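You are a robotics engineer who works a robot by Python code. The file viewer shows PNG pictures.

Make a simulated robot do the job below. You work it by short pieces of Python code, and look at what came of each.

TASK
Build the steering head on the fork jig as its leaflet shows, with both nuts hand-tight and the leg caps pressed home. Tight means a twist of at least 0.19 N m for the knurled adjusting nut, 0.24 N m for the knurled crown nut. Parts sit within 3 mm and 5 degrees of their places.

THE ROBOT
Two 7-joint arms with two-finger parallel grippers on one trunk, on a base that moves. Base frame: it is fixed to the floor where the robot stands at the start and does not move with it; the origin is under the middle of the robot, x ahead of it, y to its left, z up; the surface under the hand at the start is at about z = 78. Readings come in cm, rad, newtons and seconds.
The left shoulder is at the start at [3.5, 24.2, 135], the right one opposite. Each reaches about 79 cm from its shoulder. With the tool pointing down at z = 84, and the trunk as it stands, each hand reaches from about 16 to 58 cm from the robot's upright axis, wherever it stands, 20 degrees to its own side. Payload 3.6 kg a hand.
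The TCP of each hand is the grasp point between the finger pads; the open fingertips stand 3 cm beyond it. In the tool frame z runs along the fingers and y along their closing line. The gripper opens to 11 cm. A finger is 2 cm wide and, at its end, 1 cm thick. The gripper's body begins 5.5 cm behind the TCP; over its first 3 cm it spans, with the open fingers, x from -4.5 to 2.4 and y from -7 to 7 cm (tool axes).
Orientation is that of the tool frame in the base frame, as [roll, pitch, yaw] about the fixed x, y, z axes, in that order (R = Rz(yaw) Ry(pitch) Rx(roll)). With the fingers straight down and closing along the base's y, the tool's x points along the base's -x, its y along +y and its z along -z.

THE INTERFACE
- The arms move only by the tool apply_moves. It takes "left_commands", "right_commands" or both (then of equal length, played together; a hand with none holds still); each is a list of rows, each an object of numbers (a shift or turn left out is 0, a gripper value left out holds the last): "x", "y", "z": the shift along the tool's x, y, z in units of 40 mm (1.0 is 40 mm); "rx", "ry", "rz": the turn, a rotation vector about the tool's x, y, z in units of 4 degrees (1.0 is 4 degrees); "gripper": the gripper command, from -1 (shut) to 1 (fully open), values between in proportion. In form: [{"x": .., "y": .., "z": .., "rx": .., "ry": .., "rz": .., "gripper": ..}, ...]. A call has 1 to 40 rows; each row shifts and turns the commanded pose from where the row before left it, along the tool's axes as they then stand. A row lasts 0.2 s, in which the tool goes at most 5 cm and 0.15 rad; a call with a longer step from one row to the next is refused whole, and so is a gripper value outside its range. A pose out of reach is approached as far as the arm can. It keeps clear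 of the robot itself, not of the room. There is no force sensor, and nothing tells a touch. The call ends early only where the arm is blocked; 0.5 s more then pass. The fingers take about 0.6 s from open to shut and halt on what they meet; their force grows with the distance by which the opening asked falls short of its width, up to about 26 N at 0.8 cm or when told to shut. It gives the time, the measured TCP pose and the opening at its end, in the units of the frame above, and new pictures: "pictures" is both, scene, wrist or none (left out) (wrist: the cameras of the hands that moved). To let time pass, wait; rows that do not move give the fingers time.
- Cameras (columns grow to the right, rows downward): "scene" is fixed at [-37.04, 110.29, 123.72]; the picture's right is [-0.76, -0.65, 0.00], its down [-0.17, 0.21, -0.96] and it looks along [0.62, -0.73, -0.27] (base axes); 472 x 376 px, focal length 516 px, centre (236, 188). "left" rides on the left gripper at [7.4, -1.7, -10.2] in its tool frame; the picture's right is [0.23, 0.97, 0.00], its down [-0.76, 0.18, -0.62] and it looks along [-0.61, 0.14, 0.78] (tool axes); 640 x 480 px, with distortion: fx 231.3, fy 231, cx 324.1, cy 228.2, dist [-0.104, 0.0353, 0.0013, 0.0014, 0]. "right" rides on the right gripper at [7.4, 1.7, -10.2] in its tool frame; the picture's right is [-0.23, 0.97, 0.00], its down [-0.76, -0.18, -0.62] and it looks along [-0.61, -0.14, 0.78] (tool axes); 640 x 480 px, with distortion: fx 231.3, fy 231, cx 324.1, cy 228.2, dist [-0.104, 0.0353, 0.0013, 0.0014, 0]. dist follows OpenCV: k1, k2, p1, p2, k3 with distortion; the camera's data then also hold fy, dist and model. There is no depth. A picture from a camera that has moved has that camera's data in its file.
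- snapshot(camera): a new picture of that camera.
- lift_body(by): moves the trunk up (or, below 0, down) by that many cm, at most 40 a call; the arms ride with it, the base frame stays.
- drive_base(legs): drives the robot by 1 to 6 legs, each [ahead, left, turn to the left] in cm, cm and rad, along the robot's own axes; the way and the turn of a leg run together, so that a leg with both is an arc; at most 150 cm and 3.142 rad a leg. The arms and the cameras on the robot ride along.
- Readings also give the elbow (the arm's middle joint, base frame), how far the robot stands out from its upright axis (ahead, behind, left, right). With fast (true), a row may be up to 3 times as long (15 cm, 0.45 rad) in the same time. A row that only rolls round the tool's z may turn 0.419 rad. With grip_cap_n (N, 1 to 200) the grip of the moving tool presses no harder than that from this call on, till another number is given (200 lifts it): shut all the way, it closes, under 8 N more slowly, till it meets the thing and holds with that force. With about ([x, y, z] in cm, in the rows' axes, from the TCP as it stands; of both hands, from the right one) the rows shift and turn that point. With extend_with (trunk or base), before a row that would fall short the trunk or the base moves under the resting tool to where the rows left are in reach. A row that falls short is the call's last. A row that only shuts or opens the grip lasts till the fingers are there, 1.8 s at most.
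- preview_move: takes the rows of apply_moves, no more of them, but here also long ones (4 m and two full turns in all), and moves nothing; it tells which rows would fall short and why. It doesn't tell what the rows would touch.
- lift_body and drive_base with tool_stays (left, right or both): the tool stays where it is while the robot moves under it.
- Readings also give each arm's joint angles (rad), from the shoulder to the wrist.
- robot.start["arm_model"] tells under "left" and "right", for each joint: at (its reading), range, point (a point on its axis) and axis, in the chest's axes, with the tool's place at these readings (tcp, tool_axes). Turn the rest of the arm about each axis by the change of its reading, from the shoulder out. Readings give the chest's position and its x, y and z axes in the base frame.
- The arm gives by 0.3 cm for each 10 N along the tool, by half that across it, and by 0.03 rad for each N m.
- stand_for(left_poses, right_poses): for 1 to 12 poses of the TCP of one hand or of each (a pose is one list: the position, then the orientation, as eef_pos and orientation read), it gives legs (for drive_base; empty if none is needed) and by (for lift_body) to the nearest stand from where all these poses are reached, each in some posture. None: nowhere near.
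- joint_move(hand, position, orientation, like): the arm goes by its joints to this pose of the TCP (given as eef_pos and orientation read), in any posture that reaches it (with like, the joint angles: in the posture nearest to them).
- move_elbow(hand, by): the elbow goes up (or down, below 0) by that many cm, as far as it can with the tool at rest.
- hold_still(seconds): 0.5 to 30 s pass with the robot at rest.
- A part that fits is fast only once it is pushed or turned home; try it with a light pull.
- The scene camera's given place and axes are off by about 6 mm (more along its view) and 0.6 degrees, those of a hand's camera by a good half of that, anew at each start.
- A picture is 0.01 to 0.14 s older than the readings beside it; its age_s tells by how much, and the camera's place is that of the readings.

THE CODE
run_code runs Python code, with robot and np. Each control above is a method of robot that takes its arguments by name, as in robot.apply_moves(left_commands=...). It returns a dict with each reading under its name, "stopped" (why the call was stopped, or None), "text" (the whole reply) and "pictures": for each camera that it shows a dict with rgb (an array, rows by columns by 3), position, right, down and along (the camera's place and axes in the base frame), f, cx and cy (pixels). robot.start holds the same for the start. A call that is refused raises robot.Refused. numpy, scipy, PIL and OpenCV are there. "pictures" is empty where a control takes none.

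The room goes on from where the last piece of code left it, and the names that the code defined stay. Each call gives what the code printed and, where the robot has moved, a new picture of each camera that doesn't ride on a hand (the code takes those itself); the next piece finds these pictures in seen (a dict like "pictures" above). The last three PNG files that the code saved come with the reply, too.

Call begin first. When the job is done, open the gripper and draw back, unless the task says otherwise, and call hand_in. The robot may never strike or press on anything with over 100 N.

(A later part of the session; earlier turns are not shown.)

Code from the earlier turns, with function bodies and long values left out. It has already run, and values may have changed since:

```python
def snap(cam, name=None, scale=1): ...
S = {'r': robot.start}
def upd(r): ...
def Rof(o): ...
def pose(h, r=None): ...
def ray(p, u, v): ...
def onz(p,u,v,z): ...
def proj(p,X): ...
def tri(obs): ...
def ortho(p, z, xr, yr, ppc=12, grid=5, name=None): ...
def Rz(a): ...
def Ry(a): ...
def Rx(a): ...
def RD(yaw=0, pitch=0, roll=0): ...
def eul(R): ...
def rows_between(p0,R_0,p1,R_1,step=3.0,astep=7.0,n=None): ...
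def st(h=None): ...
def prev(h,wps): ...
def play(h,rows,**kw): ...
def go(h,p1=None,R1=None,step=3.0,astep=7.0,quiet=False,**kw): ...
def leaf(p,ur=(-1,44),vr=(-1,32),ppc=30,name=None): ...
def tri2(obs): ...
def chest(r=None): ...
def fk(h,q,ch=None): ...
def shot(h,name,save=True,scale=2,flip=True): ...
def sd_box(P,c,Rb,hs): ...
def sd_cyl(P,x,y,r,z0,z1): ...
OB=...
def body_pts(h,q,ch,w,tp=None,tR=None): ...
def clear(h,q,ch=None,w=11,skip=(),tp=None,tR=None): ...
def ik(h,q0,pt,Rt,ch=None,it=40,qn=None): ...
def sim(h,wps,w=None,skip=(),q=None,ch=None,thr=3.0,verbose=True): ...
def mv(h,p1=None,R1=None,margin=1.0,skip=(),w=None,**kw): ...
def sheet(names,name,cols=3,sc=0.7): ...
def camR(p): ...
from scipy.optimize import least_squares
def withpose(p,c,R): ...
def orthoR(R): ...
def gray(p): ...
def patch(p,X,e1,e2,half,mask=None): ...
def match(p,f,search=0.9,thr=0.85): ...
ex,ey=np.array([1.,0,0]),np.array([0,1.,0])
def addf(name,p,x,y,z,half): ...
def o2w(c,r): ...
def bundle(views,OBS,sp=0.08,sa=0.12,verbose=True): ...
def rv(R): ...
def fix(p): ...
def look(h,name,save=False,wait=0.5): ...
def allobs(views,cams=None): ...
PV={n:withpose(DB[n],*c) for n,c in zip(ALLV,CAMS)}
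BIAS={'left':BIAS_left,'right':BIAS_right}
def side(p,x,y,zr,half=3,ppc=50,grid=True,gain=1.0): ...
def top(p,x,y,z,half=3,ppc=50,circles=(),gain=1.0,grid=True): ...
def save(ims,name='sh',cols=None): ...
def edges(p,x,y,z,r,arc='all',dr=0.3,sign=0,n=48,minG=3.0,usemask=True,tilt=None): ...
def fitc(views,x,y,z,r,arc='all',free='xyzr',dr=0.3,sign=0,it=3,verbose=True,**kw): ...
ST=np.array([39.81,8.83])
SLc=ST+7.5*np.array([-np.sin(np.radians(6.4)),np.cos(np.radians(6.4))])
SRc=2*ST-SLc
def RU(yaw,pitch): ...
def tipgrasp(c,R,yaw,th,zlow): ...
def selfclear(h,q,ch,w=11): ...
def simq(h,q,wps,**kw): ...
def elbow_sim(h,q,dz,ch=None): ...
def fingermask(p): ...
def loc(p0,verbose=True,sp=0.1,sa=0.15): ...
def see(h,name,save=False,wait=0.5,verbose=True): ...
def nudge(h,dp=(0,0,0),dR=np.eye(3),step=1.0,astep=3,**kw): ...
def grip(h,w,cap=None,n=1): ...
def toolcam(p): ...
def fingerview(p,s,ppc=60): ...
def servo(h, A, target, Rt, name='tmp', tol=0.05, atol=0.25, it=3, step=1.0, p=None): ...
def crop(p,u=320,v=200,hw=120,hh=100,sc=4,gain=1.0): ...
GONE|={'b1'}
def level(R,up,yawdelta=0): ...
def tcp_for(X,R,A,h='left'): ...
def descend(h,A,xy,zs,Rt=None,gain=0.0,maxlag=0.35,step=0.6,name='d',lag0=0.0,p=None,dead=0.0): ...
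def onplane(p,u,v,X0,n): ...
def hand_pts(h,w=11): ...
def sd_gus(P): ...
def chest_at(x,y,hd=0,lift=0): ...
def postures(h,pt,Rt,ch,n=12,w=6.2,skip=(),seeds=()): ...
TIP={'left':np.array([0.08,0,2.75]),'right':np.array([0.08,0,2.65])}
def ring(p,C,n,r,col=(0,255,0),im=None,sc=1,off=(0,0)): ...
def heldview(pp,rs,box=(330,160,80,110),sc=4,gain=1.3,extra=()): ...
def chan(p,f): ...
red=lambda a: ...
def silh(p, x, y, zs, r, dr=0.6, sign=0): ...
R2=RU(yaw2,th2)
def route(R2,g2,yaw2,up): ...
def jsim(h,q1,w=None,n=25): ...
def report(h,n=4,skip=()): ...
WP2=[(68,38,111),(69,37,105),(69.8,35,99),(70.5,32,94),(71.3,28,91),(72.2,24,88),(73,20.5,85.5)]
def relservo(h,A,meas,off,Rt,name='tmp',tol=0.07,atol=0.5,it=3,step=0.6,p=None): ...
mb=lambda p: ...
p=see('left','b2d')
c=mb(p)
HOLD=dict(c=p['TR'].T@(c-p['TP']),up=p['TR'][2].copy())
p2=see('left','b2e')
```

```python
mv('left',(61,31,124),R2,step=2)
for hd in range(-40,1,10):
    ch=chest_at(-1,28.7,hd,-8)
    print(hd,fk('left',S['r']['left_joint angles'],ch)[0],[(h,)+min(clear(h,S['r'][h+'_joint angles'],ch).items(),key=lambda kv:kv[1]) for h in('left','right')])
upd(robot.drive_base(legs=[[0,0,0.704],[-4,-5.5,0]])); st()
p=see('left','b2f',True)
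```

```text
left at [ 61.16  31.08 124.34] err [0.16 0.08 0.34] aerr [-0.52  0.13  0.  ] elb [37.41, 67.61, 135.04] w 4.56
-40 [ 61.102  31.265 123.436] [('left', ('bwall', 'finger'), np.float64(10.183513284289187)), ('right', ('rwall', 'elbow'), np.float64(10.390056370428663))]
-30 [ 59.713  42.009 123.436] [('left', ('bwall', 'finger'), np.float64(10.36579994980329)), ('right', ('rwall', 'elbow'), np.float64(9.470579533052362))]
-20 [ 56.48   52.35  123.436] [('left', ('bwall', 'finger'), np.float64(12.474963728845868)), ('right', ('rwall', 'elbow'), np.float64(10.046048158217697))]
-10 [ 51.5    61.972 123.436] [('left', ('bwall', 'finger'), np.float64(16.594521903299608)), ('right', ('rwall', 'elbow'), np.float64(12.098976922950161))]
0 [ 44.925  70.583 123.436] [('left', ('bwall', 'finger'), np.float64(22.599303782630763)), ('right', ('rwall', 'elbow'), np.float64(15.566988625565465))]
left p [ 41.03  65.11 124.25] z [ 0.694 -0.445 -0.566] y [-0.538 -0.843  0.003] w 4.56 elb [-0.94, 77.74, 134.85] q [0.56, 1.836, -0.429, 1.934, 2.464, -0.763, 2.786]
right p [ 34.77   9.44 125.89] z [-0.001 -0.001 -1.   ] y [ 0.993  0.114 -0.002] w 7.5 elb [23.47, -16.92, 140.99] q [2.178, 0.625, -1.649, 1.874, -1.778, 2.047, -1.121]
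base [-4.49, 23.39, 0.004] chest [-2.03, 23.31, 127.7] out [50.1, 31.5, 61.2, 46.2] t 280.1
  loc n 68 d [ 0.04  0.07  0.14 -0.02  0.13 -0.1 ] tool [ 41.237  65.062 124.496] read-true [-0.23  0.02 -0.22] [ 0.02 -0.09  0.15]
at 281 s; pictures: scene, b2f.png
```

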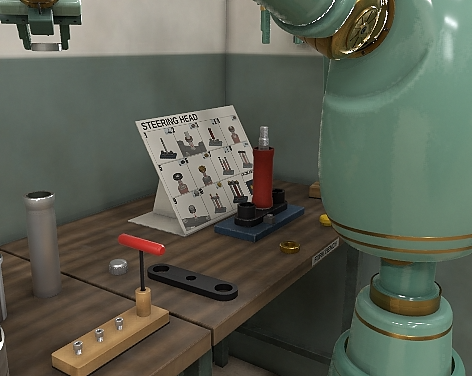

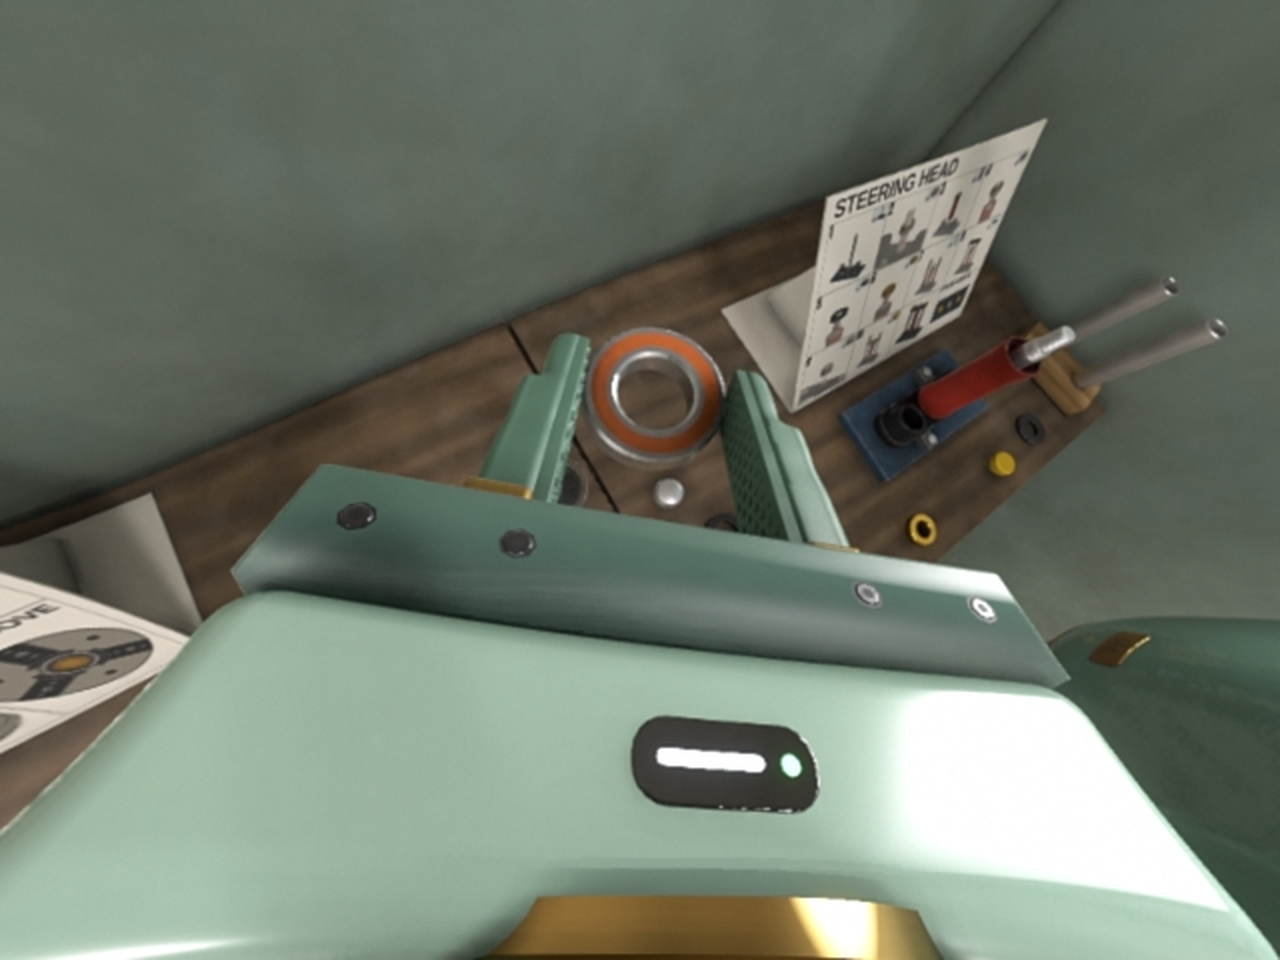

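```python
sim('right',[((52,-9,120),RD(-83,-5))],thr=8)
Rp=level(RU(-30,55),HOLD['up']); pa=np.array([48,42,116.])
qa,e=ik('left',[1.3,0.7,-1.3,2.0,0.8,-1.6,-1.2],pa,Rp,it=100); print(qa,e); jsim('left',qa)
q0=np.array(S['r']['left_joint angles']); print([np.degrees(np.arccos((fk('left',q0+(qa-q0)*s)[1]@HOLD['up'])[2])).round(0) for s in np.linspace(0,1,9)])
q,e,b=sim('left',[(tcp_for(X,Rp,HOLD['c']),Rp) for X in [(44,20,110),(*ST,107),(*ST,99)]],q=qa,thr=3); print(selfclear('left',q,chest()))
```

```text
sim right ikerr 0.00 q [ 2.03  0.68 -1.9   1.08 -1.84  1.97 -1.97] elb [ 24.4 -18.3 136.3] {('rwall', 'elbow'): 7.5}
[ 1.479  1.056 -1.388  2.109  1.204 -0.985 -2.152] 0.0038895164888222825
joint path {('grey', 'finger'): 14.4, ('grey', 'cam'): 16.8, ('leaflet', 'finger'): 17.0, ('grey', 'body'): 17.2, ('tkey', 'cam'): 19.1}
[[41.0, 65.0, 124.0], [41.0, 64.0, 120.0], [42.0, 61.0, 117.0], [44.0, 57.0, 115.0], [46.0, 52.0, 114.0], [47.0, 47.0, 115.0], [48.0, 42.0, 116.0]]
[np.float64(1.0), np.float64(33.0), np.float64(64.0), np.float64(90.0), np.float64(105.0), np.float64(99.0), np.float64(74.0), np.float64(39.0), np.float64(0.0)]
sim left ikerr 0.00 q [ 1.2   0.05 -1.69  1.79  0.61 -1.54 -1.28] elb [ 28.   46.2 113.6] {('tube', 'finger'): 0.2, ('stem', 'finger'): 1.0}
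8.74232175836206
at 281 s; pictures: none, as the robot has not moved
```

```python
mv('right',(52,-9,120),RD(-83,-5))
r=upd(robot.joint_move(hand='left',position=pa.tolist(),orientation=eul(Rp),like=qa.tolist())); st('left')
p=see('left','b2g')
save([crop(PV['b2e'],sc=2.5,gain=1.4),crop(p,sc=2.5,gain=1.2)])
orange=lambda a:np.clip(a[...,0]-a[...,2],0,255)
for n in ['b2d','b2e','b2f','b2g']:
    pp=PV[n]; cw=pp['TP']+pp['TR']@HOLD['c']; q=chan(pp,orange); q['mask']=np.ones((480,640),np.uint8)
    c=fitc([q],*cw,2.08,sign=-1,free='xyr',dr=0.2,verbose=False); print(n,(pp['TR'].T@(c[:3]-pp['TP'])).round(3),c[3].round(3))
```

```text
right at [ 52.09  -9.08 119.96] err [ 0.09 -0.08 -0.04] aerr [ 0.11 -0.08 -0.06] elb [24.39, -18.48, 136.3] w 7.5
Traceback (most recent call last):
  File "code80", line 3, in <module>
    r=upd(robot.joint_move(hand='left',position=pa.tolist(),orientation=eul(Rp),like=qa.tolist())); st('left')
          ~~~~~~~~~~~~~~~~^^^^^^^^^^^^^^^^^^^^^^^^^^^^^^^^^^^^^^^^^^^^^^^^^^^^^^^^^^^^^^^^^^^^^^^
Refused: it found no way there; nothing moved
at 283 s; pictures: scene
```

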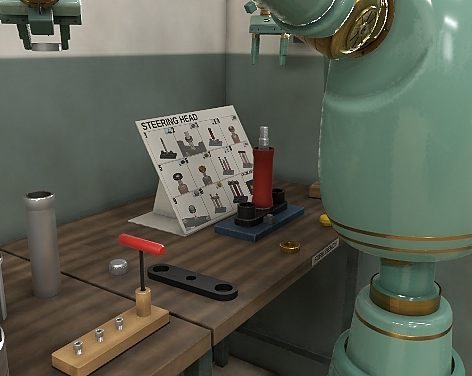

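```python
p0,R0_=pose('left'); RA=RU(-33,55)
ROLL=[((43,60,122),RD(-33,50)@Rz(180+60)),((44,55,120),RD(-32,45)@Rz(180+120)),((45,50,118),RD(-31,45)@Rz(180+180)),((46,47,117),RD(-30,45)@Rz(180+240)),((47,44,116),RD(-30,50)@Rz(180+300)),(pa,Rp)]
q=None
for v in ROLL: q,e,b=sim('left',[v],q=q,thr=8)
q,e,b=sim('left',[(tcp_for(X,Rp,HOLD['c']),Rp) for X in [(44,20,110),(*ST,107),(*ST,99)]],q=q,thr=3); print(selfclear('left',q,chest()))
```

```text
sim left ikerr 0.01 q [ 0.61  1.37 -0.19  1.99  1.99 -1.29  2.36] elb [  5.9  77.8 123.3] {}
sim left ikerr 0.02 q [ 0.8   1.13 -0.31  2.05  1.85 -1.59  1.62] elb [ 11.3  75.2 118.8] {}
sim left ikerr 0.01 q [ 0.82  0.95 -0.36  2.1   1.7  -1.7   0.73] elb [ 14.8  72.1 115.3] {}
sim left ikerr 0.01 q [ 0.84  0.83 -0.41  2.1   1.61 -1.77 -0.23] elb [ 17.   69.6 113.6] {}
sim left ikerr 0.01 q [ 0.8   0.76 -0.43  2.11  1.44 -1.67 -1.3 ] elb [ 17.5  67.8 111.5] {}
sim left ikerr 0.01 q [ 0.81  0.75 -0.51  2.11  1.31 -1.51 -2.36] elb [ 17.8  67.5 111.5] {}
sim left ikerr 0.00 q [ 0.75  0.02 -1.28  1.8   0.4  -1.57 -1.76] elb [ 20.1  45.1 103.6] {('tube', 'finger'): 0.2, ('stem', 'finger'): 1.0}
7.419689608927485
at 283 s; pictures: none, as the robot has not moved
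```

```python
for v in ROLL: mv('left',*v,astep=6)
upd(robot.move_elbow(hand='left',by=6)); st('left')
p=see('left','b2g')
save([crop(PV['b2e'],sc=2.5,gain=1.4),crop(p,sc=2.5,gain=1.2)])
orange=lambda a:np.clip(a[...,0]-a[...,2],0,255)
def ringpos(pp):
    cw=pp['TP']+pp['TR']@HOLD['c']; q=chan(pp,orange); q['mask']=np.ones((480,640),np.uint8)
    c=fitc([q],*cw,2.08,sign=-1,free='xyr',dr=0.2,verbose=False); return (pp['TR'].T@(c[:3]-pp['TP'])).round(3),c[3].round(3)
for n in ['b2d','b2e','b2f','b2g']: print(n,ringpos(PV[n]))
```

```text
left at [ 42.97  59.91 121.94] err [-0.03 -0.09 -0.06] aerr [-0.07 -0.06  0.05] elb [5.84, 77.85, 123.47] w 4.56
left at [ 44.03  55.01 120.09] err [0.03 0.01 0.09] aerr [-0.04  0.35 -0.11] elb [11.08, 75.49, 119.29] w 4.56
left at [ 45.01  50.08 117.99] err [ 0.01  0.08 -0.01] aerr [-0.19 -0.19  0.13] elb [14.68, 72.28, 115.38] w 4.56
left at [ 45.98  46.94 117.08] err [-0.02 -0.06  0.08] aerr [ 0.18 -0.13  0.05] elb [17.21, 69.91, 113.77] w 4.56
left at [ 46.86  44.   115.88] err [-0.14  0.   -0.12] aerr [0.03 0.18 0.01] elb [17.43, 68.08, 111.82] w 4.56
left at [ 48.3   41.97 115.86] err [ 0.3  -0.03 -0.14] aerr [-0.03  0.05 -0.48] elb [17.65, 67.83, 111.71] w 4.56
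left p [ 48.3   41.96 115.86] z [ 0.706 -0.411 -0.577] y [-0.502 -0.865  0.001] w 4.58 elb [17.7, 71.31, 117.86] q [1.049, 0.944, -0.857, 2.108, 1.272, -1.246, -2.274]
  loc n 70 d [-0.03 -0.02  0.13 -0.05  0.11  0.  ] tool [ 48.404  41.963 116.126] read-true [-0.09  0.02 -0.27] [-0.   -0.08  0.09]
b2d (array([-0.089,  0.019,  2.403]), np.float64(2.061))
b2e (array([-0.088,  0.018,  2.404]), np.float64(2.058))
b2f (array([-0.085,  0.027,  2.41 ]), np.float64(2.075))
b2g (array([-0.088,  0.025,  2.405]), np.float64(2.064))
at 300 s; pictures: scene, sh.png
```

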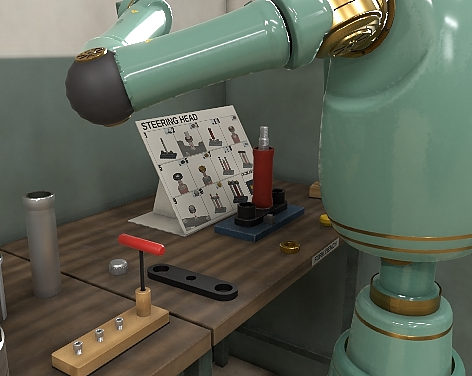

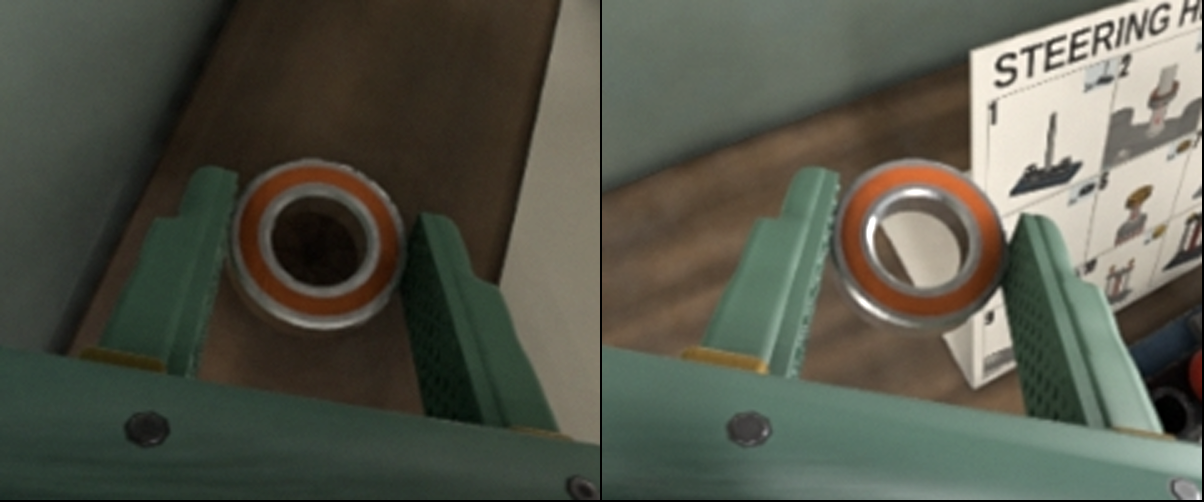

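```python
HOLD['c']=np.array([-0.092,0.018,2.398])
Rp=level(RU(-25,55),HOLD['up'])
for X in [(44,22,111),(*ST,107)]: mv('left',tcp_for(X,Rp,HOLD['c']),Rp,step=2.5)
p=servo('left',HOLD['c'],[*ST,105.2],Rp,name='i1',it=2,tol=0.08,atol=0.4)
p=servo('left',HOLD['c'],[*ST,102.1],Rp,name='i2',it=3,p=p,step=0.8,tol=0.06,atol=0.4)
p,lag=descend('left',HOLD['c'],ST,[101.4,100.6,99.8,99.3,99.05,98.85,98.65],Rp,p=p,step=0.3,maxlag=0.2)
sc=shot('scene','sc',False)
save([crop(sc,262,145,30,30,10,1.3),crop(p,sc=3,gain=1.3)])
```

```text
left at [ 41.85  22.87 112.52] err [-0.27   0.02   0.143] aerr [-0.23 -0.05 -0.11] elb [26.0, 56.07, 112.18] w 4.58
left at [ 37.97   9.81 108.33] err [ 0.04   0.13  -0.047] aerr [0.14 0.09 0.22] elb [25.78, 43.74, 109.91] w 4.58
  servo 0 n 66 err [-0.08 -0.16 -1.78] ang [-0.05 -0.17 -0.01]
  servo 1 n 64 err [-0.05  0.08 -0.08] ang [-0.05 -0.2  -0.01]
  servo 0 n 64 err [-0.05  0.08 -3.18] ang [-0.05 -0.2  -0.01]
  servo 1 n 61 err [0.09 0.01 0.07] ang [-0.37  0.1  -0.06]
  servo 2 n 61 err [ 0.04 -0.02  0.02] ang [ 0.31  0.02 -0.08]
  z 101.40 lag -0.10 xy err [-0.04  0.03] n 59 w 4.58 [-0.32 -0.01  0.06]
  z 100.60 lag -0.03 xy err [0.   0.01] n 58 w 4.58 [-0.3   0.03  0.04]
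  z 99.80 lag -0.09 xy err [-0.01  0.03] n 55 w 4.58 [-0.39  0.03 -0.06]
  z 99.30 lag -0.04 xy err [-0.   -0.01] n 54 w 4.58 [-0.28  0.02  0.05]
  z 99.05 lag -0.02 xy err [-0.01  0.03] n 55 w 4.58 [-0.32 -0.05  0.02]
  z 98.85 lag 0.17 xy err [-0.02  0.03] n 54 w 4.58 [-0.35 -0.47  0.  ]
  z 98.65 lag 0.37 xy err [-0.02  0.03] n 53 w 4.58 [-0.48 -0.69 -0.06]
  -> lagging, stop
at 317 s; pictures: scene, sh.png
```

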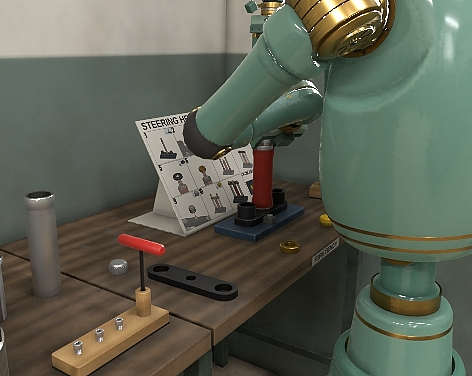

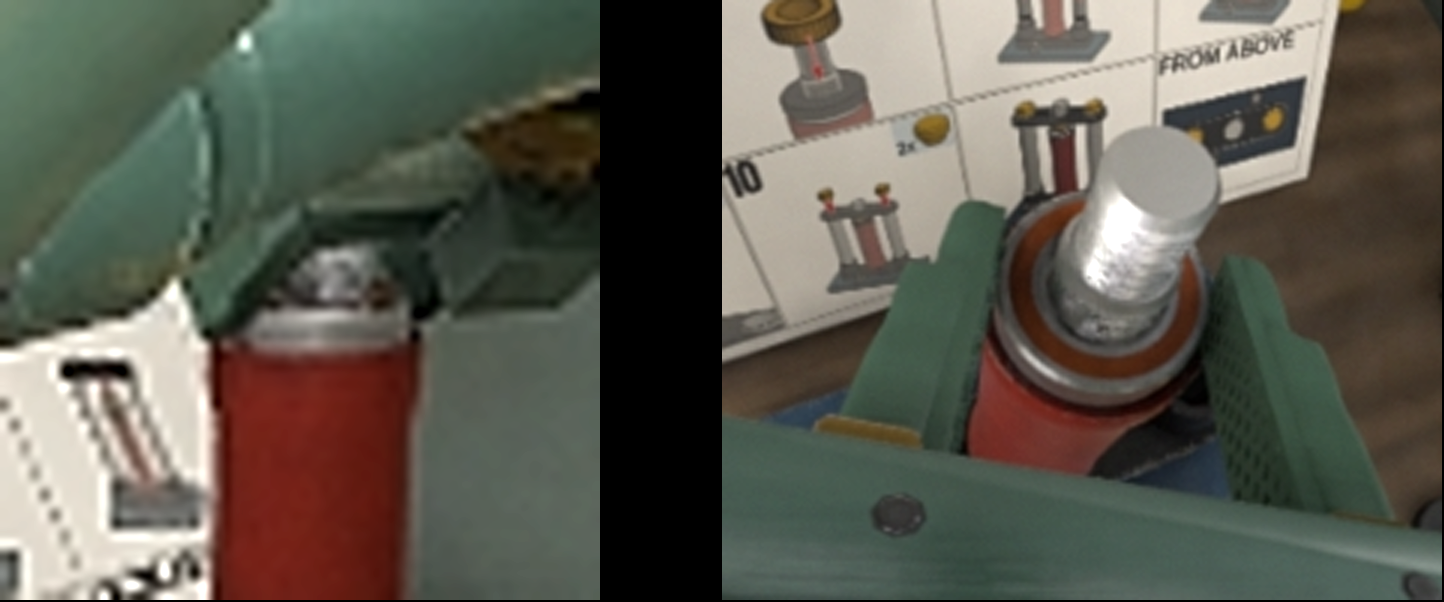

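```python
nudge('left',(0,0,0.38)); grip('left',6.2,n=3); p=see('left','i3')
p0,_=pose('left'); f=Rz(-25)@ex
go('left',p0-f*2+[0,0,1.5],step=0.8,quiet=True); go('left',p0-f*7+[0,0,2],step=1.5,quiet=True); p2=see('left','i4')
sc=shot('scene','sc',False)
save([crop(p,sc=2.5,gain=1.3),side(p2,*ST,(94,104),half=4,ppc=50,gain=1.3)])
```

```text
left width 6.17 at [ 37.98   9.8  100.29]
  loc n 52 d [ 0.01  0.04  0.01 -0.03  0.1  -0.12] tool [ 38.037   9.747 100.428] read-true [-0.06  0.04 -0.14] [ 0.05 -0.08  0.03]
  loc n 50 d [-0.09  0.02  0.08 -0.02  0.08 -0.06] tool [ 32.506  12.388 102.481] read-true [-0.06 -0.02 -0.2 ] [ 0.09 -0.07  0.14]
at 322 s; pictures: scene, sh.png
```

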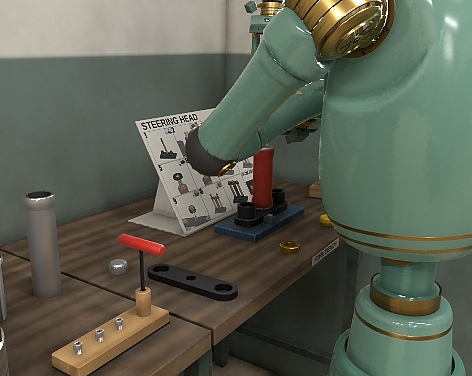

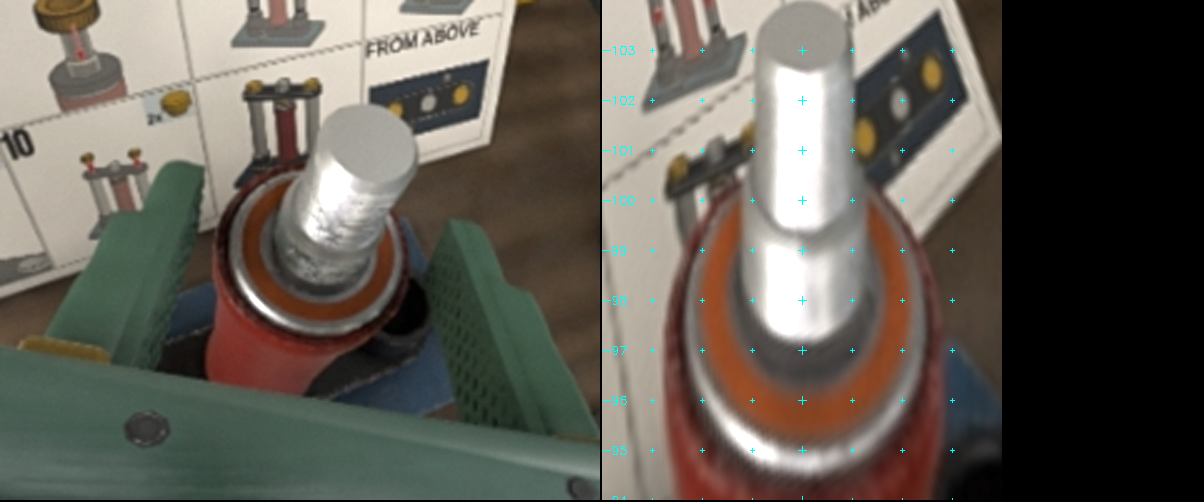

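```python
q1=chan(p,orange); q2=chan(p2,orange)
fitc([q1,q2],*ST,98.2,2.063,'near',sign=-1,free='xyz',dr=0.25)
mv('left',(32,24,104),RU(-40,50)); 
WO=[((33,28,104),RD(-45,45)@Rz(90)),((33,26,101),RD(-55,50)),((34,19,100.5),RD(-58,52))]
q=None
for v in WO: q,e,b=sim('left',[v],q=q,thr=4)
```

```text
[39.779  8.78  98.329  2.063] n 48 views 2 mad 0.006
left at [ 31.93  23.82 103.94] err [-0.07 -0.18 -0.06] aerr [-0.09  0.05 -0.22] elb [21.68, 61.65, 109.93] w 6.17
sim left ikerr 0.01 q [ 0.63  0.58 -0.93  2.4   1.02 -1.66 -0.56] elb [ 15.8  62.6 105.2] {}
sim left ikerr 0.02 q [ 0.28  0.37 -0.63  2.3   1.   -1.55  0.42] elb [ 8.2 57.  98.9] {('tkey', 'elbow'): 2.3}
sim left ikerr 0.00 q [ 0.34  0.19 -0.74  2.14  0.89 -1.5   0.37] elb [10.1 51.4 98.2] {}
at 323 s; pictures: scene
```

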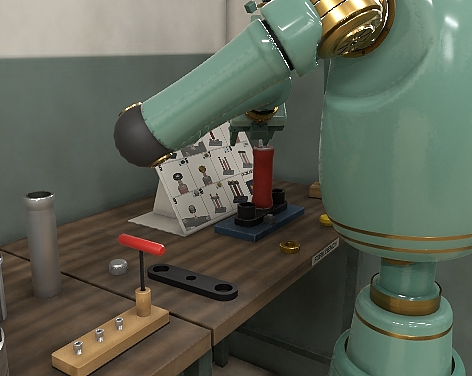

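```python
upd(robot.move_elbow(hand='left',by=12)); grip('left',11)
for v in [((33,28,104),RD(-45,45)@Rz(90)),((33,26,101),RD(-55,50)),((35,17.5,100),RD(-58,52))]: mv('left',*v,astep=8)
report('left')
pL=see('left','ob5'); print(pL['position'])
save([side(pL,*ST,(94,104.5),half=4,ppc=80,gain=1.3)])
```

```text
left width 10.95 at [ 31.91  24.07 103.94]
left at [ 32.95  27.93 104.05] err [-0.05 -0.07  0.05] aerr [-0.01  0.15 -0.02] elb [22.51, 66.69, 116.36] w 10.95
left at [ 33.17  26.14 101.06] err [0.17 0.14 0.06] aerr [ 0.15 -0.15  0.04] elb [17.15, 65.75, 108.67] w 10.95
left at [34.84 17.25 99.74] err [-0.16 -0.25 -0.26] aerr [-0.21 -0.03  0.21] elb [20.21, 57.67, 105.8] w 10.95
      {('tkey', 'elbow'): 4.7, ('tube', 'finger'): 6.1, ('stem', 'finger'): 7.5, ('tkey', 'upper'): 8.4} q [0.803, 0.426, -1.244, 2.07, 0.787, -1.168, 0.794]
  loc n 57 d [-0.23  0.04 -0.    0.02  0.02  0.01] tool [34.967 17.303 99.797] read-true [-0.14 -0.   -0.06] [ 0.01 -0.01  0.06]
[ 26.701  27.001 100.525]
at 333 s; pictures: scene, sh.png
```

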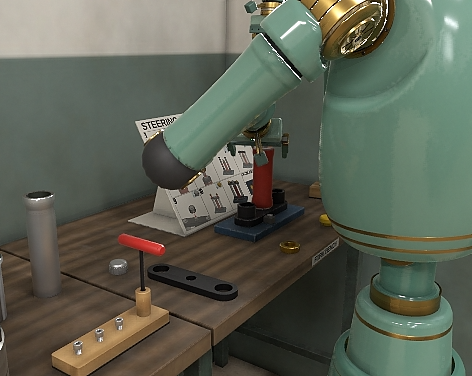

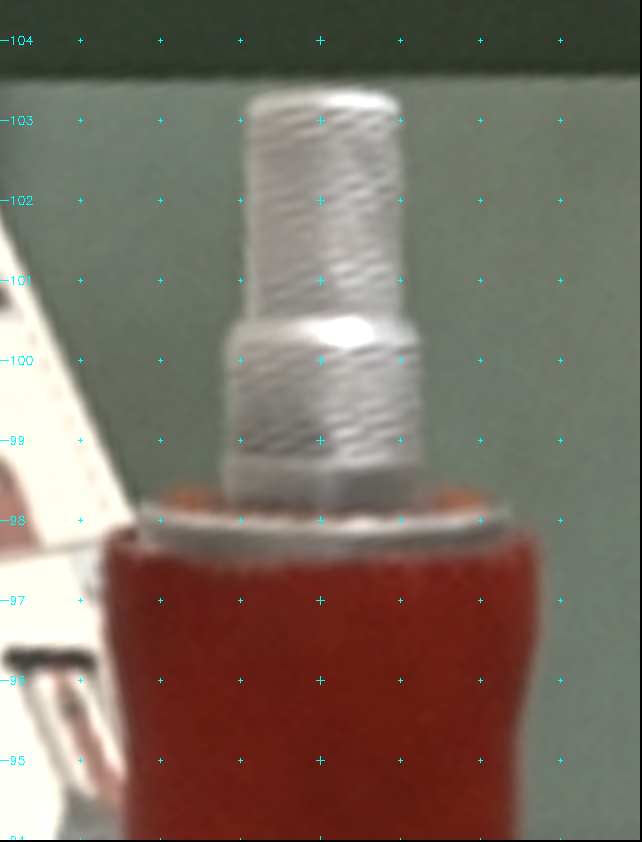

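```python
OB['tube']=lambda P:sd_cyl(P,*ST,2.75,82,98.3)
mv('left',(33,21,100.3),RD(-58,52))
dv=[PV[n] for n in ['cs2','cs4','cs5','cr0','cr1','cr2','cr5','cr6','s2','t1']]
DC=fitc(dv,28.75,-12.6,78.65,2.72,'far',dr=0.4,minG=1.5); fitc(dv,*DC[:3],1.3,'far',dr=0.25,minG=1.5,free='r')
Rd=RD(-83,0)
for de in (0,5):
    q=elbow_sim('right',S['r']['right_joint angles'],de) if de else None
    for v in [((36,-10,110),Rd),((*DC[:2],92),Rd),((*DC[:2],81),Rd),((*DC[:2],95),Rd),((33,-6,111),Rd),((*ST,110),Rd),((*ST,101),Rd)]:
        q,e,b=sim('right',[v],q=q,thr=5,w=7)
```

```text
left at [ 33.17  21.02 100.39] err [0.17 0.02 0.09] aerr [ 0.3  -0.09 -0.18] elb [19.01, 61.26, 106.7] w 10.95
[ 28.574 -12.693  78.784   2.723] n 188 views 10 mad 0.054
[ 28.574 -12.693  78.784   1.224] n 235 views 10 mad 0.046
sim right ikerr 0.00 q [ 1.99  1.18 -1.92  2.01 -2.03  1.79 -1.44] elb [ 14.1 -28.7 131.3] {('rwall', 'elbow'): -0.1, ('rwall', 'upper'): 4.3}
sim right ikerr 0.00 q [ 1.59  1.3  -2.09  2.1  -2.27  1.28 -1.16] elb [ 10.7 -30.4 125.3] {('rwall', 'elbow'): -1.4, ('rwall', 'upper'): 3.3, ('rwall', 'fore'): 3.7}
sim right ikerr 0.00 q [ 1.31  1.1  -2.12  1.83 -2.3   0.96 -0.99] elb [ 14.9 -27.7 120.6] {('rwall', 'elbow'): -1.1, ('table', 'finger'): -0.0, ('rwall', 'upper'): 3.5, ('rwall', 'fore'): 3.8, ('legB', 'fore'): 4.9}
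sim right ikerr 0.00 q [ 1.67  1.34 -2.09  2.15 -2.24  1.37 -1.21] elb [  9.6 -30.8 126.2] {('rwall', 'elbow'): -1.6, ('table', 'finger'): 2.0, ('rwall', 'upper'): 3.0, ('rwall', 'fore'): 3.5}
sim right ikerr 0.00 q [ 2.    1.15 -1.89  2.16 -2.02  1.81 -1.27] elb [ 14.7 -28.3 131.8] {('rwall', 'elbow'): -1.6, ('rwall', 'upper'): 3.1, ('rwall', 'fore'): 3.8}
sim right ikerr 0.00 q [ 1.86  0.62 -1.79  1.84 -1.96  1.73 -1.03] elb [ 26.7 -16.7 132.5] {('rwall', 'elbow'): 1.0, ('stem', 'finger'): 4.2}
sim right ikerr 0.00 q [ 1.68  0.6  -1.85  1.81 -2.07  1.57 -0.94] elb [ 27.4 -16.3 127.4] {('tube', 'finger'): 0.8, ('stem', 'finger'): 2.3, ('stem', 'body'): 3.2}
sim right ikerr 0.00 q [ 2.46  1.   -2.54  2.01 -1.7   1.41 -1.34] elb [ 14.3 -26.4 138.9] {('rwall', 'elbow'): 2.1}
sim right ikerr 0.00 q [ 1.95  1.19 -2.54  2.1  -2.15  1.08 -1.03] elb [ 13.2 -29.4 129. ] {('rwall', 'elbow'): -0.6, ('rwall', 'upper'): 3.9, ('rwall', 'fore'): 4.2}
sim right ikerr 0.00 q [ 1.55  1.   -2.47  1.83 -2.21  0.77 -0.82] elb [ 18.2 -26.2 123.4] {('rwall', 'elbow'): -0.3, ('table', 'finger'): -0.0, ('rwall', 'upper'): 4.2, ('rwall', 'fore'): 4.4}
sim right ikerr 0.00 q [ 2.05  1.24 -2.54  2.15 -2.13  1.19 -1.11] elb [ 11.6 -30.  129.8] {('rwall', 'elbow'): -1.1, ('table', 'finger'): 2.0, ('rwall', 'upper'): 3.5, ('rwall', 'fore'): 3.9}
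sim right ikerr 0.00 q [ 2.36  1.05 -2.33  2.16 -1.81  1.54 -1.19] elb [ 14.5 -27.  137.2] {('rwall', 'elbow'): -1.0, ('rwall', 'upper'): 3.6, ('rwall', 'fore'): 4.2}
sim right ikerr 0.00 q [ 2.1   0.54 -2.1   1.84 -1.66  1.43 -0.96] elb [ 26.  -14.8 138.4] {('rwall', 'elbow'): 2.5, ('stem', 'finger'): 4.2}
sim right ikerr 0.00 q [ 1.92  0.5  -2.17  1.81 -1.78  1.26 -0.84] elb [ 28.  -13.9 133.4] {('tube', 'finger'): 0.8, ('stem', 'finger'): 2.3, ('stem', 'body'): 3.2}
at 334 s; pictures: scene
```

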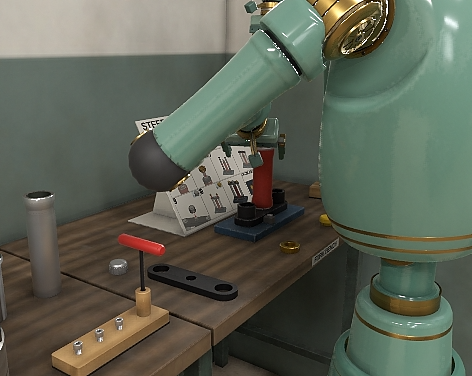

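```python
LA=np.array([40.5,-23.0]); LB=np.array([31.0,-25.6])
seq=[((38,-8,110),Rd),((*DC[:2],92),Rd),((*DC[:2],81),Rd),((*DC[:2],95),Rd),((33,-6,111),Rd),((*ST,110),Rd),((*ST,101),Rd),((*ST,112),Rd),((*LB+[0,3],108),RD(-83,7)),((*LB,99),RD(-83,7)),((*LB,106),RD(-83,7)),((38,-6,112),RD(-83,7)),((*SRc,110),RD(-83,7)),((*LA+[0,3],108),RD(-83,7)),((*LA,99),RD(-83,7)),((*LA,110),RD(-83,7)),((30,0,112),RD(-83,7)),((*SLc,110),RD(-83,7))]
for (bx,by,hd,lf) in [(-4.5,30,0,-7.3),(-10,28,0,-7.3),(-10,31,0,-7.3),(-14,28,0,-7.3),(-6,31,0,0),(-10,31,0,-12)]:
    ch=chest_at(bx,by,hd,lf); q,e,b=sim('right',seq,q=np.array(S['r']['right_joint angles']),ch=ch,w=7,verbose=False)
    print(bx,by,hd,lf,'err %.1f'%e,{k:round(float(v),1) for k,v in b.items() if k[1] in('fore','elbow','upper') and v<7})
```

```text
-4.5 30 0 -7.3 err 0.0 {('rwall', 'fore'): 3.7, ('rwall', 'elbow'): 4.4, ('legB', 'fore'): 5.7}
-10 28 0 -7.3 err 0.0 {('rwall', 'fore'): 3.0, ('rwall', 'elbow'): 3.3, ('legB', 'fore'): 5.8}
-10 31 0 -7.3 err 0.0 {('rwall', 'fore'): 5.0, ('rwall', 'elbow'): 6.3, ('legB', 'fore'): 6.0}
-14 28 0 -7.3 err 0.0 {('rwall', 'fore'): 3.9, ('rwall', 'elbow'): 4.6, ('legB', 'fore'): 6.0}
-6 31 0 0 err 0.0 {('rwall', 'fore'): 4.7, ('rwall', 'elbow'): 5.9, ('legB', 'fore'): 6.2}
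-10 31 0 -12 err 0.0 {('rwall', 'fore'): 4.8, ('rwall', 'elbow'): 6.1, ('legB', 'fore'): 5.9}
at 334 s; pictures: none, as the robot has not moved
```

```python
upd(robot.drive_base(legs=[[-5.5,7.6,0]])); st()
mv('right',(38,-8,110),Rd); report('right')
mv('right',(*DC[:2]+[0,0.5],96),Rd); report('right'); p1=see('right','dc0')
mv('right',(*DC[:2],86),Rd); report('right'); p=see('right','dc1')
save([top(p,*DC[:3],half=3.6,ppc=60,circles=[1.3,2.72],gain=2.2),side(p,*DC[:2],(75,82.2),half=3.6,ppc=60,gain=2.2)])
```

```text
left p [ 27.85  28.39 100.4 ] z [ 0.416 -0.665 -0.62 ] y [0.85  0.527 0.004] w 10.95 elb [13.37, 69.22, 106.91] q [0.784, 0.553, -1.229, 2.197, 0.815, -1.171, 0.792]
right p [ 46.74  -1.64 119.99] z [-0.007  0.089 -0.996] y [0.993 0.12  0.004] w 7.5 elb [18.89, -10.97, 136.55] q [2.03, 0.681, -1.894, 1.093, -1.838, 1.97, -1.958]
base [-10.08, 30.81, 0.002] chest [-7.37, 30.62, 127.71] out [62.9, 30.3, 45.0, 48.7] t 335.4
right at [ 37.77  -8.2  110.25] err [-0.23 -0.2   0.25] aerr [-0.22 -0.12 -0.34] elb [11.14, -19.4, 131.62] w 7.5
      {('rwall', 'elbow'): 9.3, ('rwall', 'fore'): 11.8, ('rwall', 'upper'): 13.5, ('legA', 'finger'): 14.7} q [1.958, 1.07, -1.937, 1.618, -1.983, 1.772, -1.723]
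right at [ 28.55 -11.86  95.85] err [-0.024  0.333 -0.15 ] aerr [0.18 0.4  0.35] elb [4.49, -23.15, 126.52] w 7.5
      {('rwall', 'elbow'): 6.4, ('legB', 'body'): 7.3, ('legA', 'body'): 7.5, ('rwall', 'fore'): 9.0} q [1.66, 1.326, -1.997, 1.854, -2.08, 1.388, -1.545]
  loc n 1 d [ 0.03  0.18 -0.05  0.21 -0.03  0.01] tool [ 28.594 -11.815  95.74 ] read-true [-0.01 -0.02  0.16] [-0.21  0.12  0.1 ]
right at [ 28.75 -12.84  85.78] err [ 0.176 -0.147 -0.22 ] aerr [ 0.19 -0.13  0.06] elb [7.88, -21.79, 123.03] w 7.5
      {('table', 'finger'): 4.7, ('legB', 'body'): 6.1, ('legA', 'body'): 6.5, ('legB', 'wrist'): 6.9} q [1.45, 1.19, -2.068, 1.646, -2.007, 1.047, -1.447]
  loc n 1 d [-0.01  0.13 -0.05  0.11  0.01 -0.01] tool [ 28.734 -12.683  85.808] read-true [ 0.07 -0.14  0.  ] [-0.21 -0.01 -0.01]
at 341 s; pictures: scene, sh.png
```

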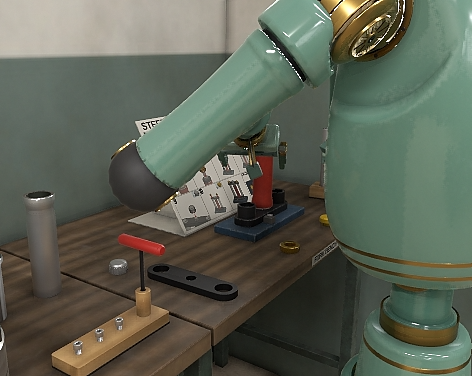

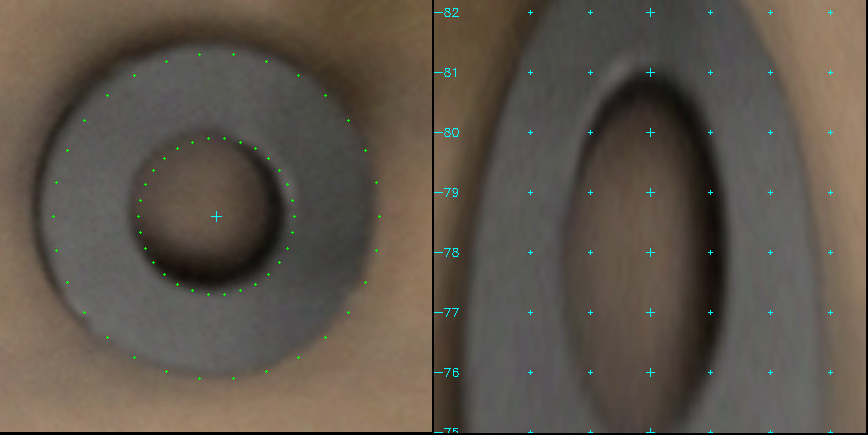

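```python
def fitmulti(views,c0,specs,free='xy',dr=0.25,it=3,verbose=True,fr=False):
    # specs: (dz, r, arc, sign, channel or None)
    par=np.r_[np.array(c0,float),[s[1] for s in specs]]; fi=['xyz'.index(c) for c in free]+(list(range(3,len(par))) if fr else [])
    for k in range(it):
        D=[]
        for p in views:
            for j,(dz,r,arc,sg,f) in enumerate(specs):
                q=chan(p,f) if f else dict(p,mask=fingermask(p))
                e=edges(q,par[0],par[1],par[2]+dz,par[3+j],arc=arc,dr=dr if k==0 else min(dr,0.15),sign=sg,minG=1.0)
                if len(e)>1: D.append((p['position'],ray(p,e[:,0],e[:,1]),dz,j))
        def res(v):
            q=par.copy(); q[fi]=v
            return np.concatenate([np.linalg.norm((c+d*((q[2]+dz-c[2])/d[:,2])[:,None])[:,:2]-q[:2],axis=1)-q[3+j] for c,d,dz,j in D])
        s=least_squares(res,par[fi],loss='cauchy',f_scale=0.03); par[fi]=s.x
    if verbose: print(par,'n',len(s.fun),'mad %.3f'%np.median(np.abs(s.fun)))
    return par
grayish=lambda a:100*(a[...,2]+5)/(a[...,0]+5)
DSP=[(0,2.75,'far',-1,grayish),(0,1.3,'near',1,grayish)]
c=fitmulti([PV[n] for n in ['dc0','dc1','cs2','cs4','cr1','cr5','cr6']],[28.7,-12.6,78.6],DSP,free='xyz',fr=True)
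DSP=[(0,c[3],'far',-1,grayish),(0,c[4],'near',1,grayish)]; DCc=c[:3].copy()
md=lambda p:fitmulti([p],DCc,DSP,free='xyz',verbose=False)[:3]
print(md(PV['dc0']),md(PV['dc1']))
p=relservo('right',TIP['right'],md,[0,0,1.0],Rd,it=2,tol=0.1,p=p)
p=relservo('right',TIP['right'],md,[0,0,0.1],Rd,it=2,tol=0.07,atol=0.3,p=p,name='dc2',step=0.4)
print(p['TP'],p['tp'])
save([crop(p,sc=3,gain=1.8)])
```

```text
[ 28.728 -12.475  79.001   2.716   1.241] n 322 mad 0.045
[ 28.713 -12.429  79.125] [ 28.735 -12.345  79.228]
  servo 0 n 1 tgt [ 28.74 -12.35  80.23] err [ 0.    0.25 -2.93] ang [-0.28  0.13  0.21]
  servo 1 n 0 tgt [ 28.71 -12.55  79.94] err [ 0.06 -0.21 -0.28] ang [-0.26  0.09  0.22]
  servo 2 n 0 tgt [ 28.71 -12.65  80.02] err [0.03 0.09 0.12] ang [-0.12  0.04  0.22]
  servo 0 n 0 tgt [ 28.71 -12.65  79.12] err [ 0.03  0.09 -0.78] ang [-0.12  0.04  0.22]
  servo 1 n 0 tgt [ 28.73 -12.72  79.14] err [-0.07 -0.01 -0.05] ang [-0.11  0.19  0.26]
[ 28.801 -12.797  81.834] [ 28.73 -12.57  81.96]
at 345 s; pictures: scene, sh.png
```

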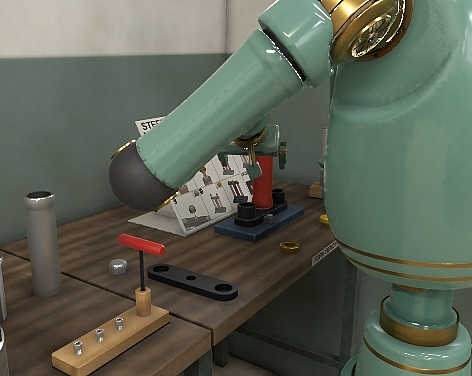

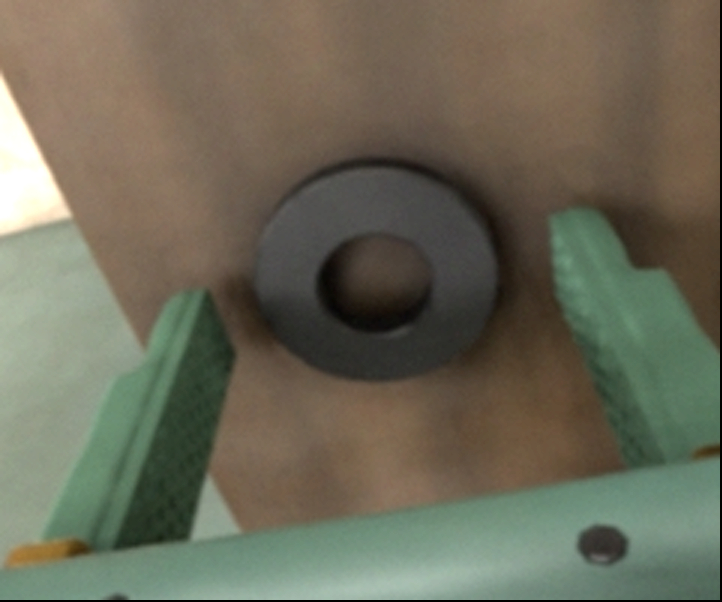

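```python
p,lag=descend('right',TIP['right'],np.array([28.72,-12.75]),[78.8,78.55,78.35,78.15,77.95,77.8],Rd,p=p,step=0.2,maxlag=0.2,name='dc3')
print(p['TP'],p['tp']); c=md(p); print(c, p['TR'].T@(c-p['TP']))
save([crop(p,sc=3,gain=1.8),side(PV['cs5'],28.7,-12.7,(76,82),half=4,ppc=70,gain=2.2)])
```

```text
z 78.80 lag 0.02 xy err [0.14 0.11] n 0 w 7.5 [ 0.26 -0.2  -0.19]
  z 78.55 lag 0.04 xy err [0.05 0.18] n 0 w 7.5 [ 0.16 -0.06 -0.32]
  z 78.35 lag 0.02 xy err [0.06 0.09] n 0 w 7.5 [ 0.18 -0.15 -0.32]
  z 78.15 lag 0.15 xy err [0.03 0.22] n 0 w 7.5 [ 0.12 -0.03 -0.23]
  z 77.95 lag 0.35 xy err [0.01 0.22] n 0 w 7.45 [ 0.05 -0.03 -0.21]
  -> lagging, stop
[ 28.74  -12.609  80.955] [ 28.55 -12.61  81.08]
[ 28.676 -12.443  79.15 ] [ 0.17  -0.044  1.805]
at 350 s; pictures: scene, sh.png
```

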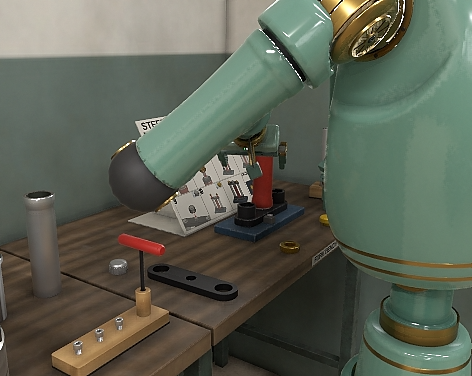

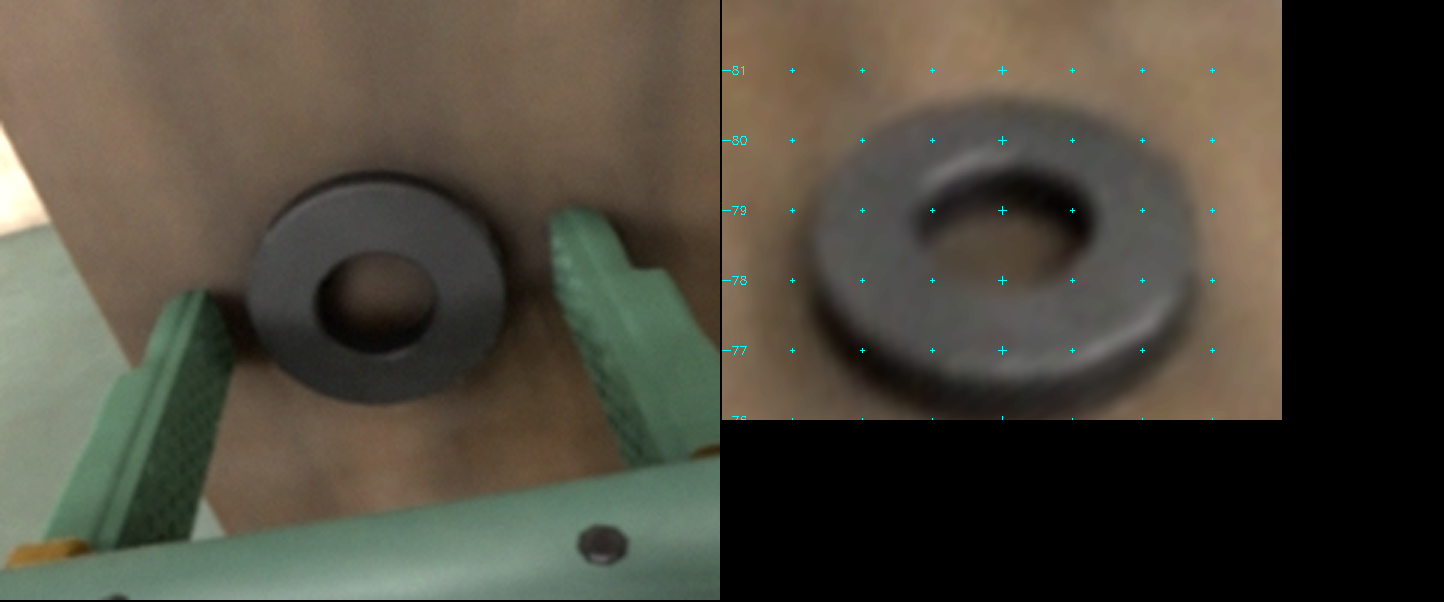

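```python
DSP=[(-0.3,2.8,'far',-1,grayish),(0,1.3,'near',1,grayish)]
for n in ['dc1','dc2','dc3']: c=fitmulti([PV[n]],[28.7,-12.65,78.85],DSP,free='xy',fr=True)
c=fitmulti([PV[n] for n in ['dc0','dc1','dc3','cs2','cs4','cs5','cr1','cr5','cr6']],[28.7,-12.65,78.85],DSP,free='xy',fr=True)
print('in tool',p['TR'].T@(fitmulti([p],[28.7,-12.65,78.85],DSP,free='xy',verbose=False)[:3]-p['TP']))
nudge('right',(0,0,0.42)); p=see('right','dc4')
grip('right',0,n=2); p=see('right','dc5')
save([crop(PV['dc4'],sc=3,gain=1.8),crop(p,sc=3,gain=1.8)])
```

```text
[ 28.716 -12.566  78.85    2.864   1.305] n 48 mad 0.019
[ 28.716 -12.867  78.85    2.899   1.281] n 48 mad 0.020
[ 28.65  -12.651  78.85    2.969   1.283] n 46 mad 0.018
[ 28.691 -12.584  78.85    2.82    1.234] n 398 mad 0.047
in tool [-0.061 -0.107  2.105]
  loc n 0 d [0. 0. 0. 0. 0. 0.] tool [ 28.7   -12.771  81.013] read-true [0.01 0.04 0.1 ] [-0.12  0.04  0.02]
right width 5.46 at [ 28.83 -12.7   81.24]
  loc n 0 d [0. 0. 0. 0. 0. 0.] tool [ 28.896 -12.788  81.159] read-true [-0.07  0.09  0.07] [ 0.03 -0.01  0.05]
at 353 s; pictures: scene, sh.png
```

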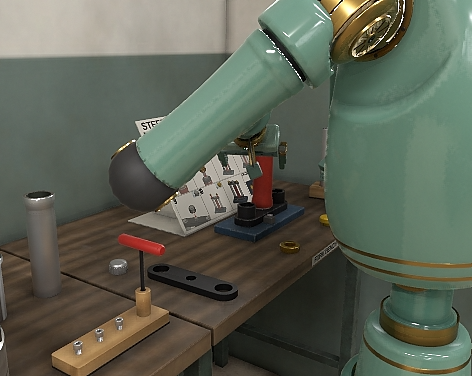

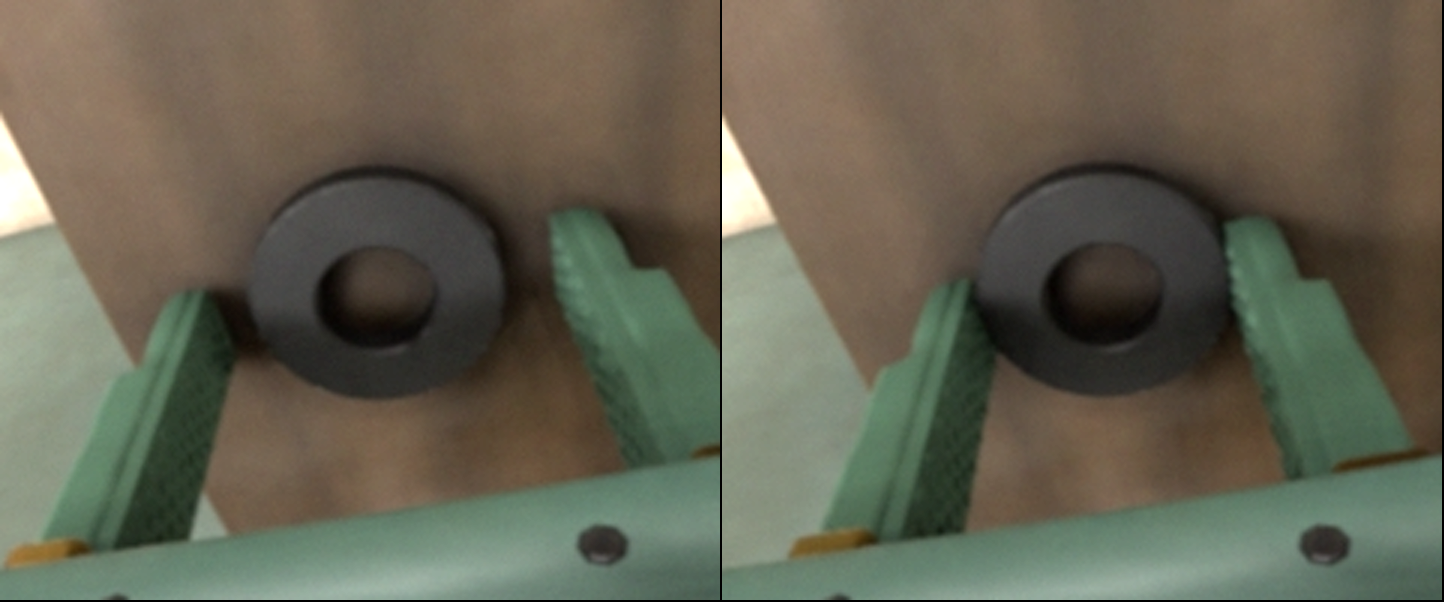

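```python
GONE|={'dust'}
c=fitmulti([p],[28.8,-12.7,78.85],[(-0.3,2.8,'far',-1,grayish),(0,1.29,'near',1,grayish)],free='xy')
HOLD=dict(c=p['TR'].T@(c[:3]-p['TP']),up=p['TR'][2].copy()); print(HOLD)
nudge('right',(0,0,3),step=0.6); p2=see('right','dc6')
save([crop(p,sc=2.5,gain=1.8),crop(p2,sc=2.5,gain=1.8)])
Rp=level(RD(-140,0),HOLD['up'])
mv('right',(29.5,-11.5,97),Rd,step=2); mv('right',(34,-5,110),RD(-110,0),step=2.5); mv('right',tcp_for([*ST,107],Rp,HOLD['c'],'right'),Rp,step=2.5); report('right')
sim('left',[((33,24,103),RD(-55,55))],thr=6)
```

```text
[ 28.923 -12.834  78.85    2.8     1.29 ] n 40 mad 0.058
{'c': array([-0.055,  0.016,  2.309]), 'up': array([ 0.003,  0.002, -1.   ])}
  loc n 0 d [0. 0. 0. 0. 0. 0.] tool [ 28.872 -12.68   83.904] read-true [-0.14  0.06  0.24] [-0.01 -0.06  0.08]
right at [ 29.45 -11.45  97.03] err [-0.05  0.05  0.03] aerr [-0.11 -0.05  0.12] elb [5.3, -22.8, 127.09] w 5.46
right at [ 34.11  -4.77 110.27] err [0.11 0.23 0.27] aerr [-0.07 -0.01  0.13] elb [9.74, -20.68, 130.64] w 5.46
right at [ 39.67   8.89 109.12] err [-0.099 -0.014 -0.272] aerr [ 0.08 -0.12 -0.01] elb [19.39, -11.98, 130.73] w 5.46
      {('stem', 'finger'): 3.3, ('tube', 'finger'): 7.7, ('stem', 'body'): 11.2, ('stem', 'wrist'): 13.9} q [1.777, 0.721, -1.738, 1.641, -2.039, 1.784, -0.342]
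sim left ikerr 0.00 q [ 0.86  0.38 -1.19  2.    0.81 -1.16  0.8 ] elb [ 16.4  63.9 107.3] {}
at 360 s; pictures: scene, sh.png
```

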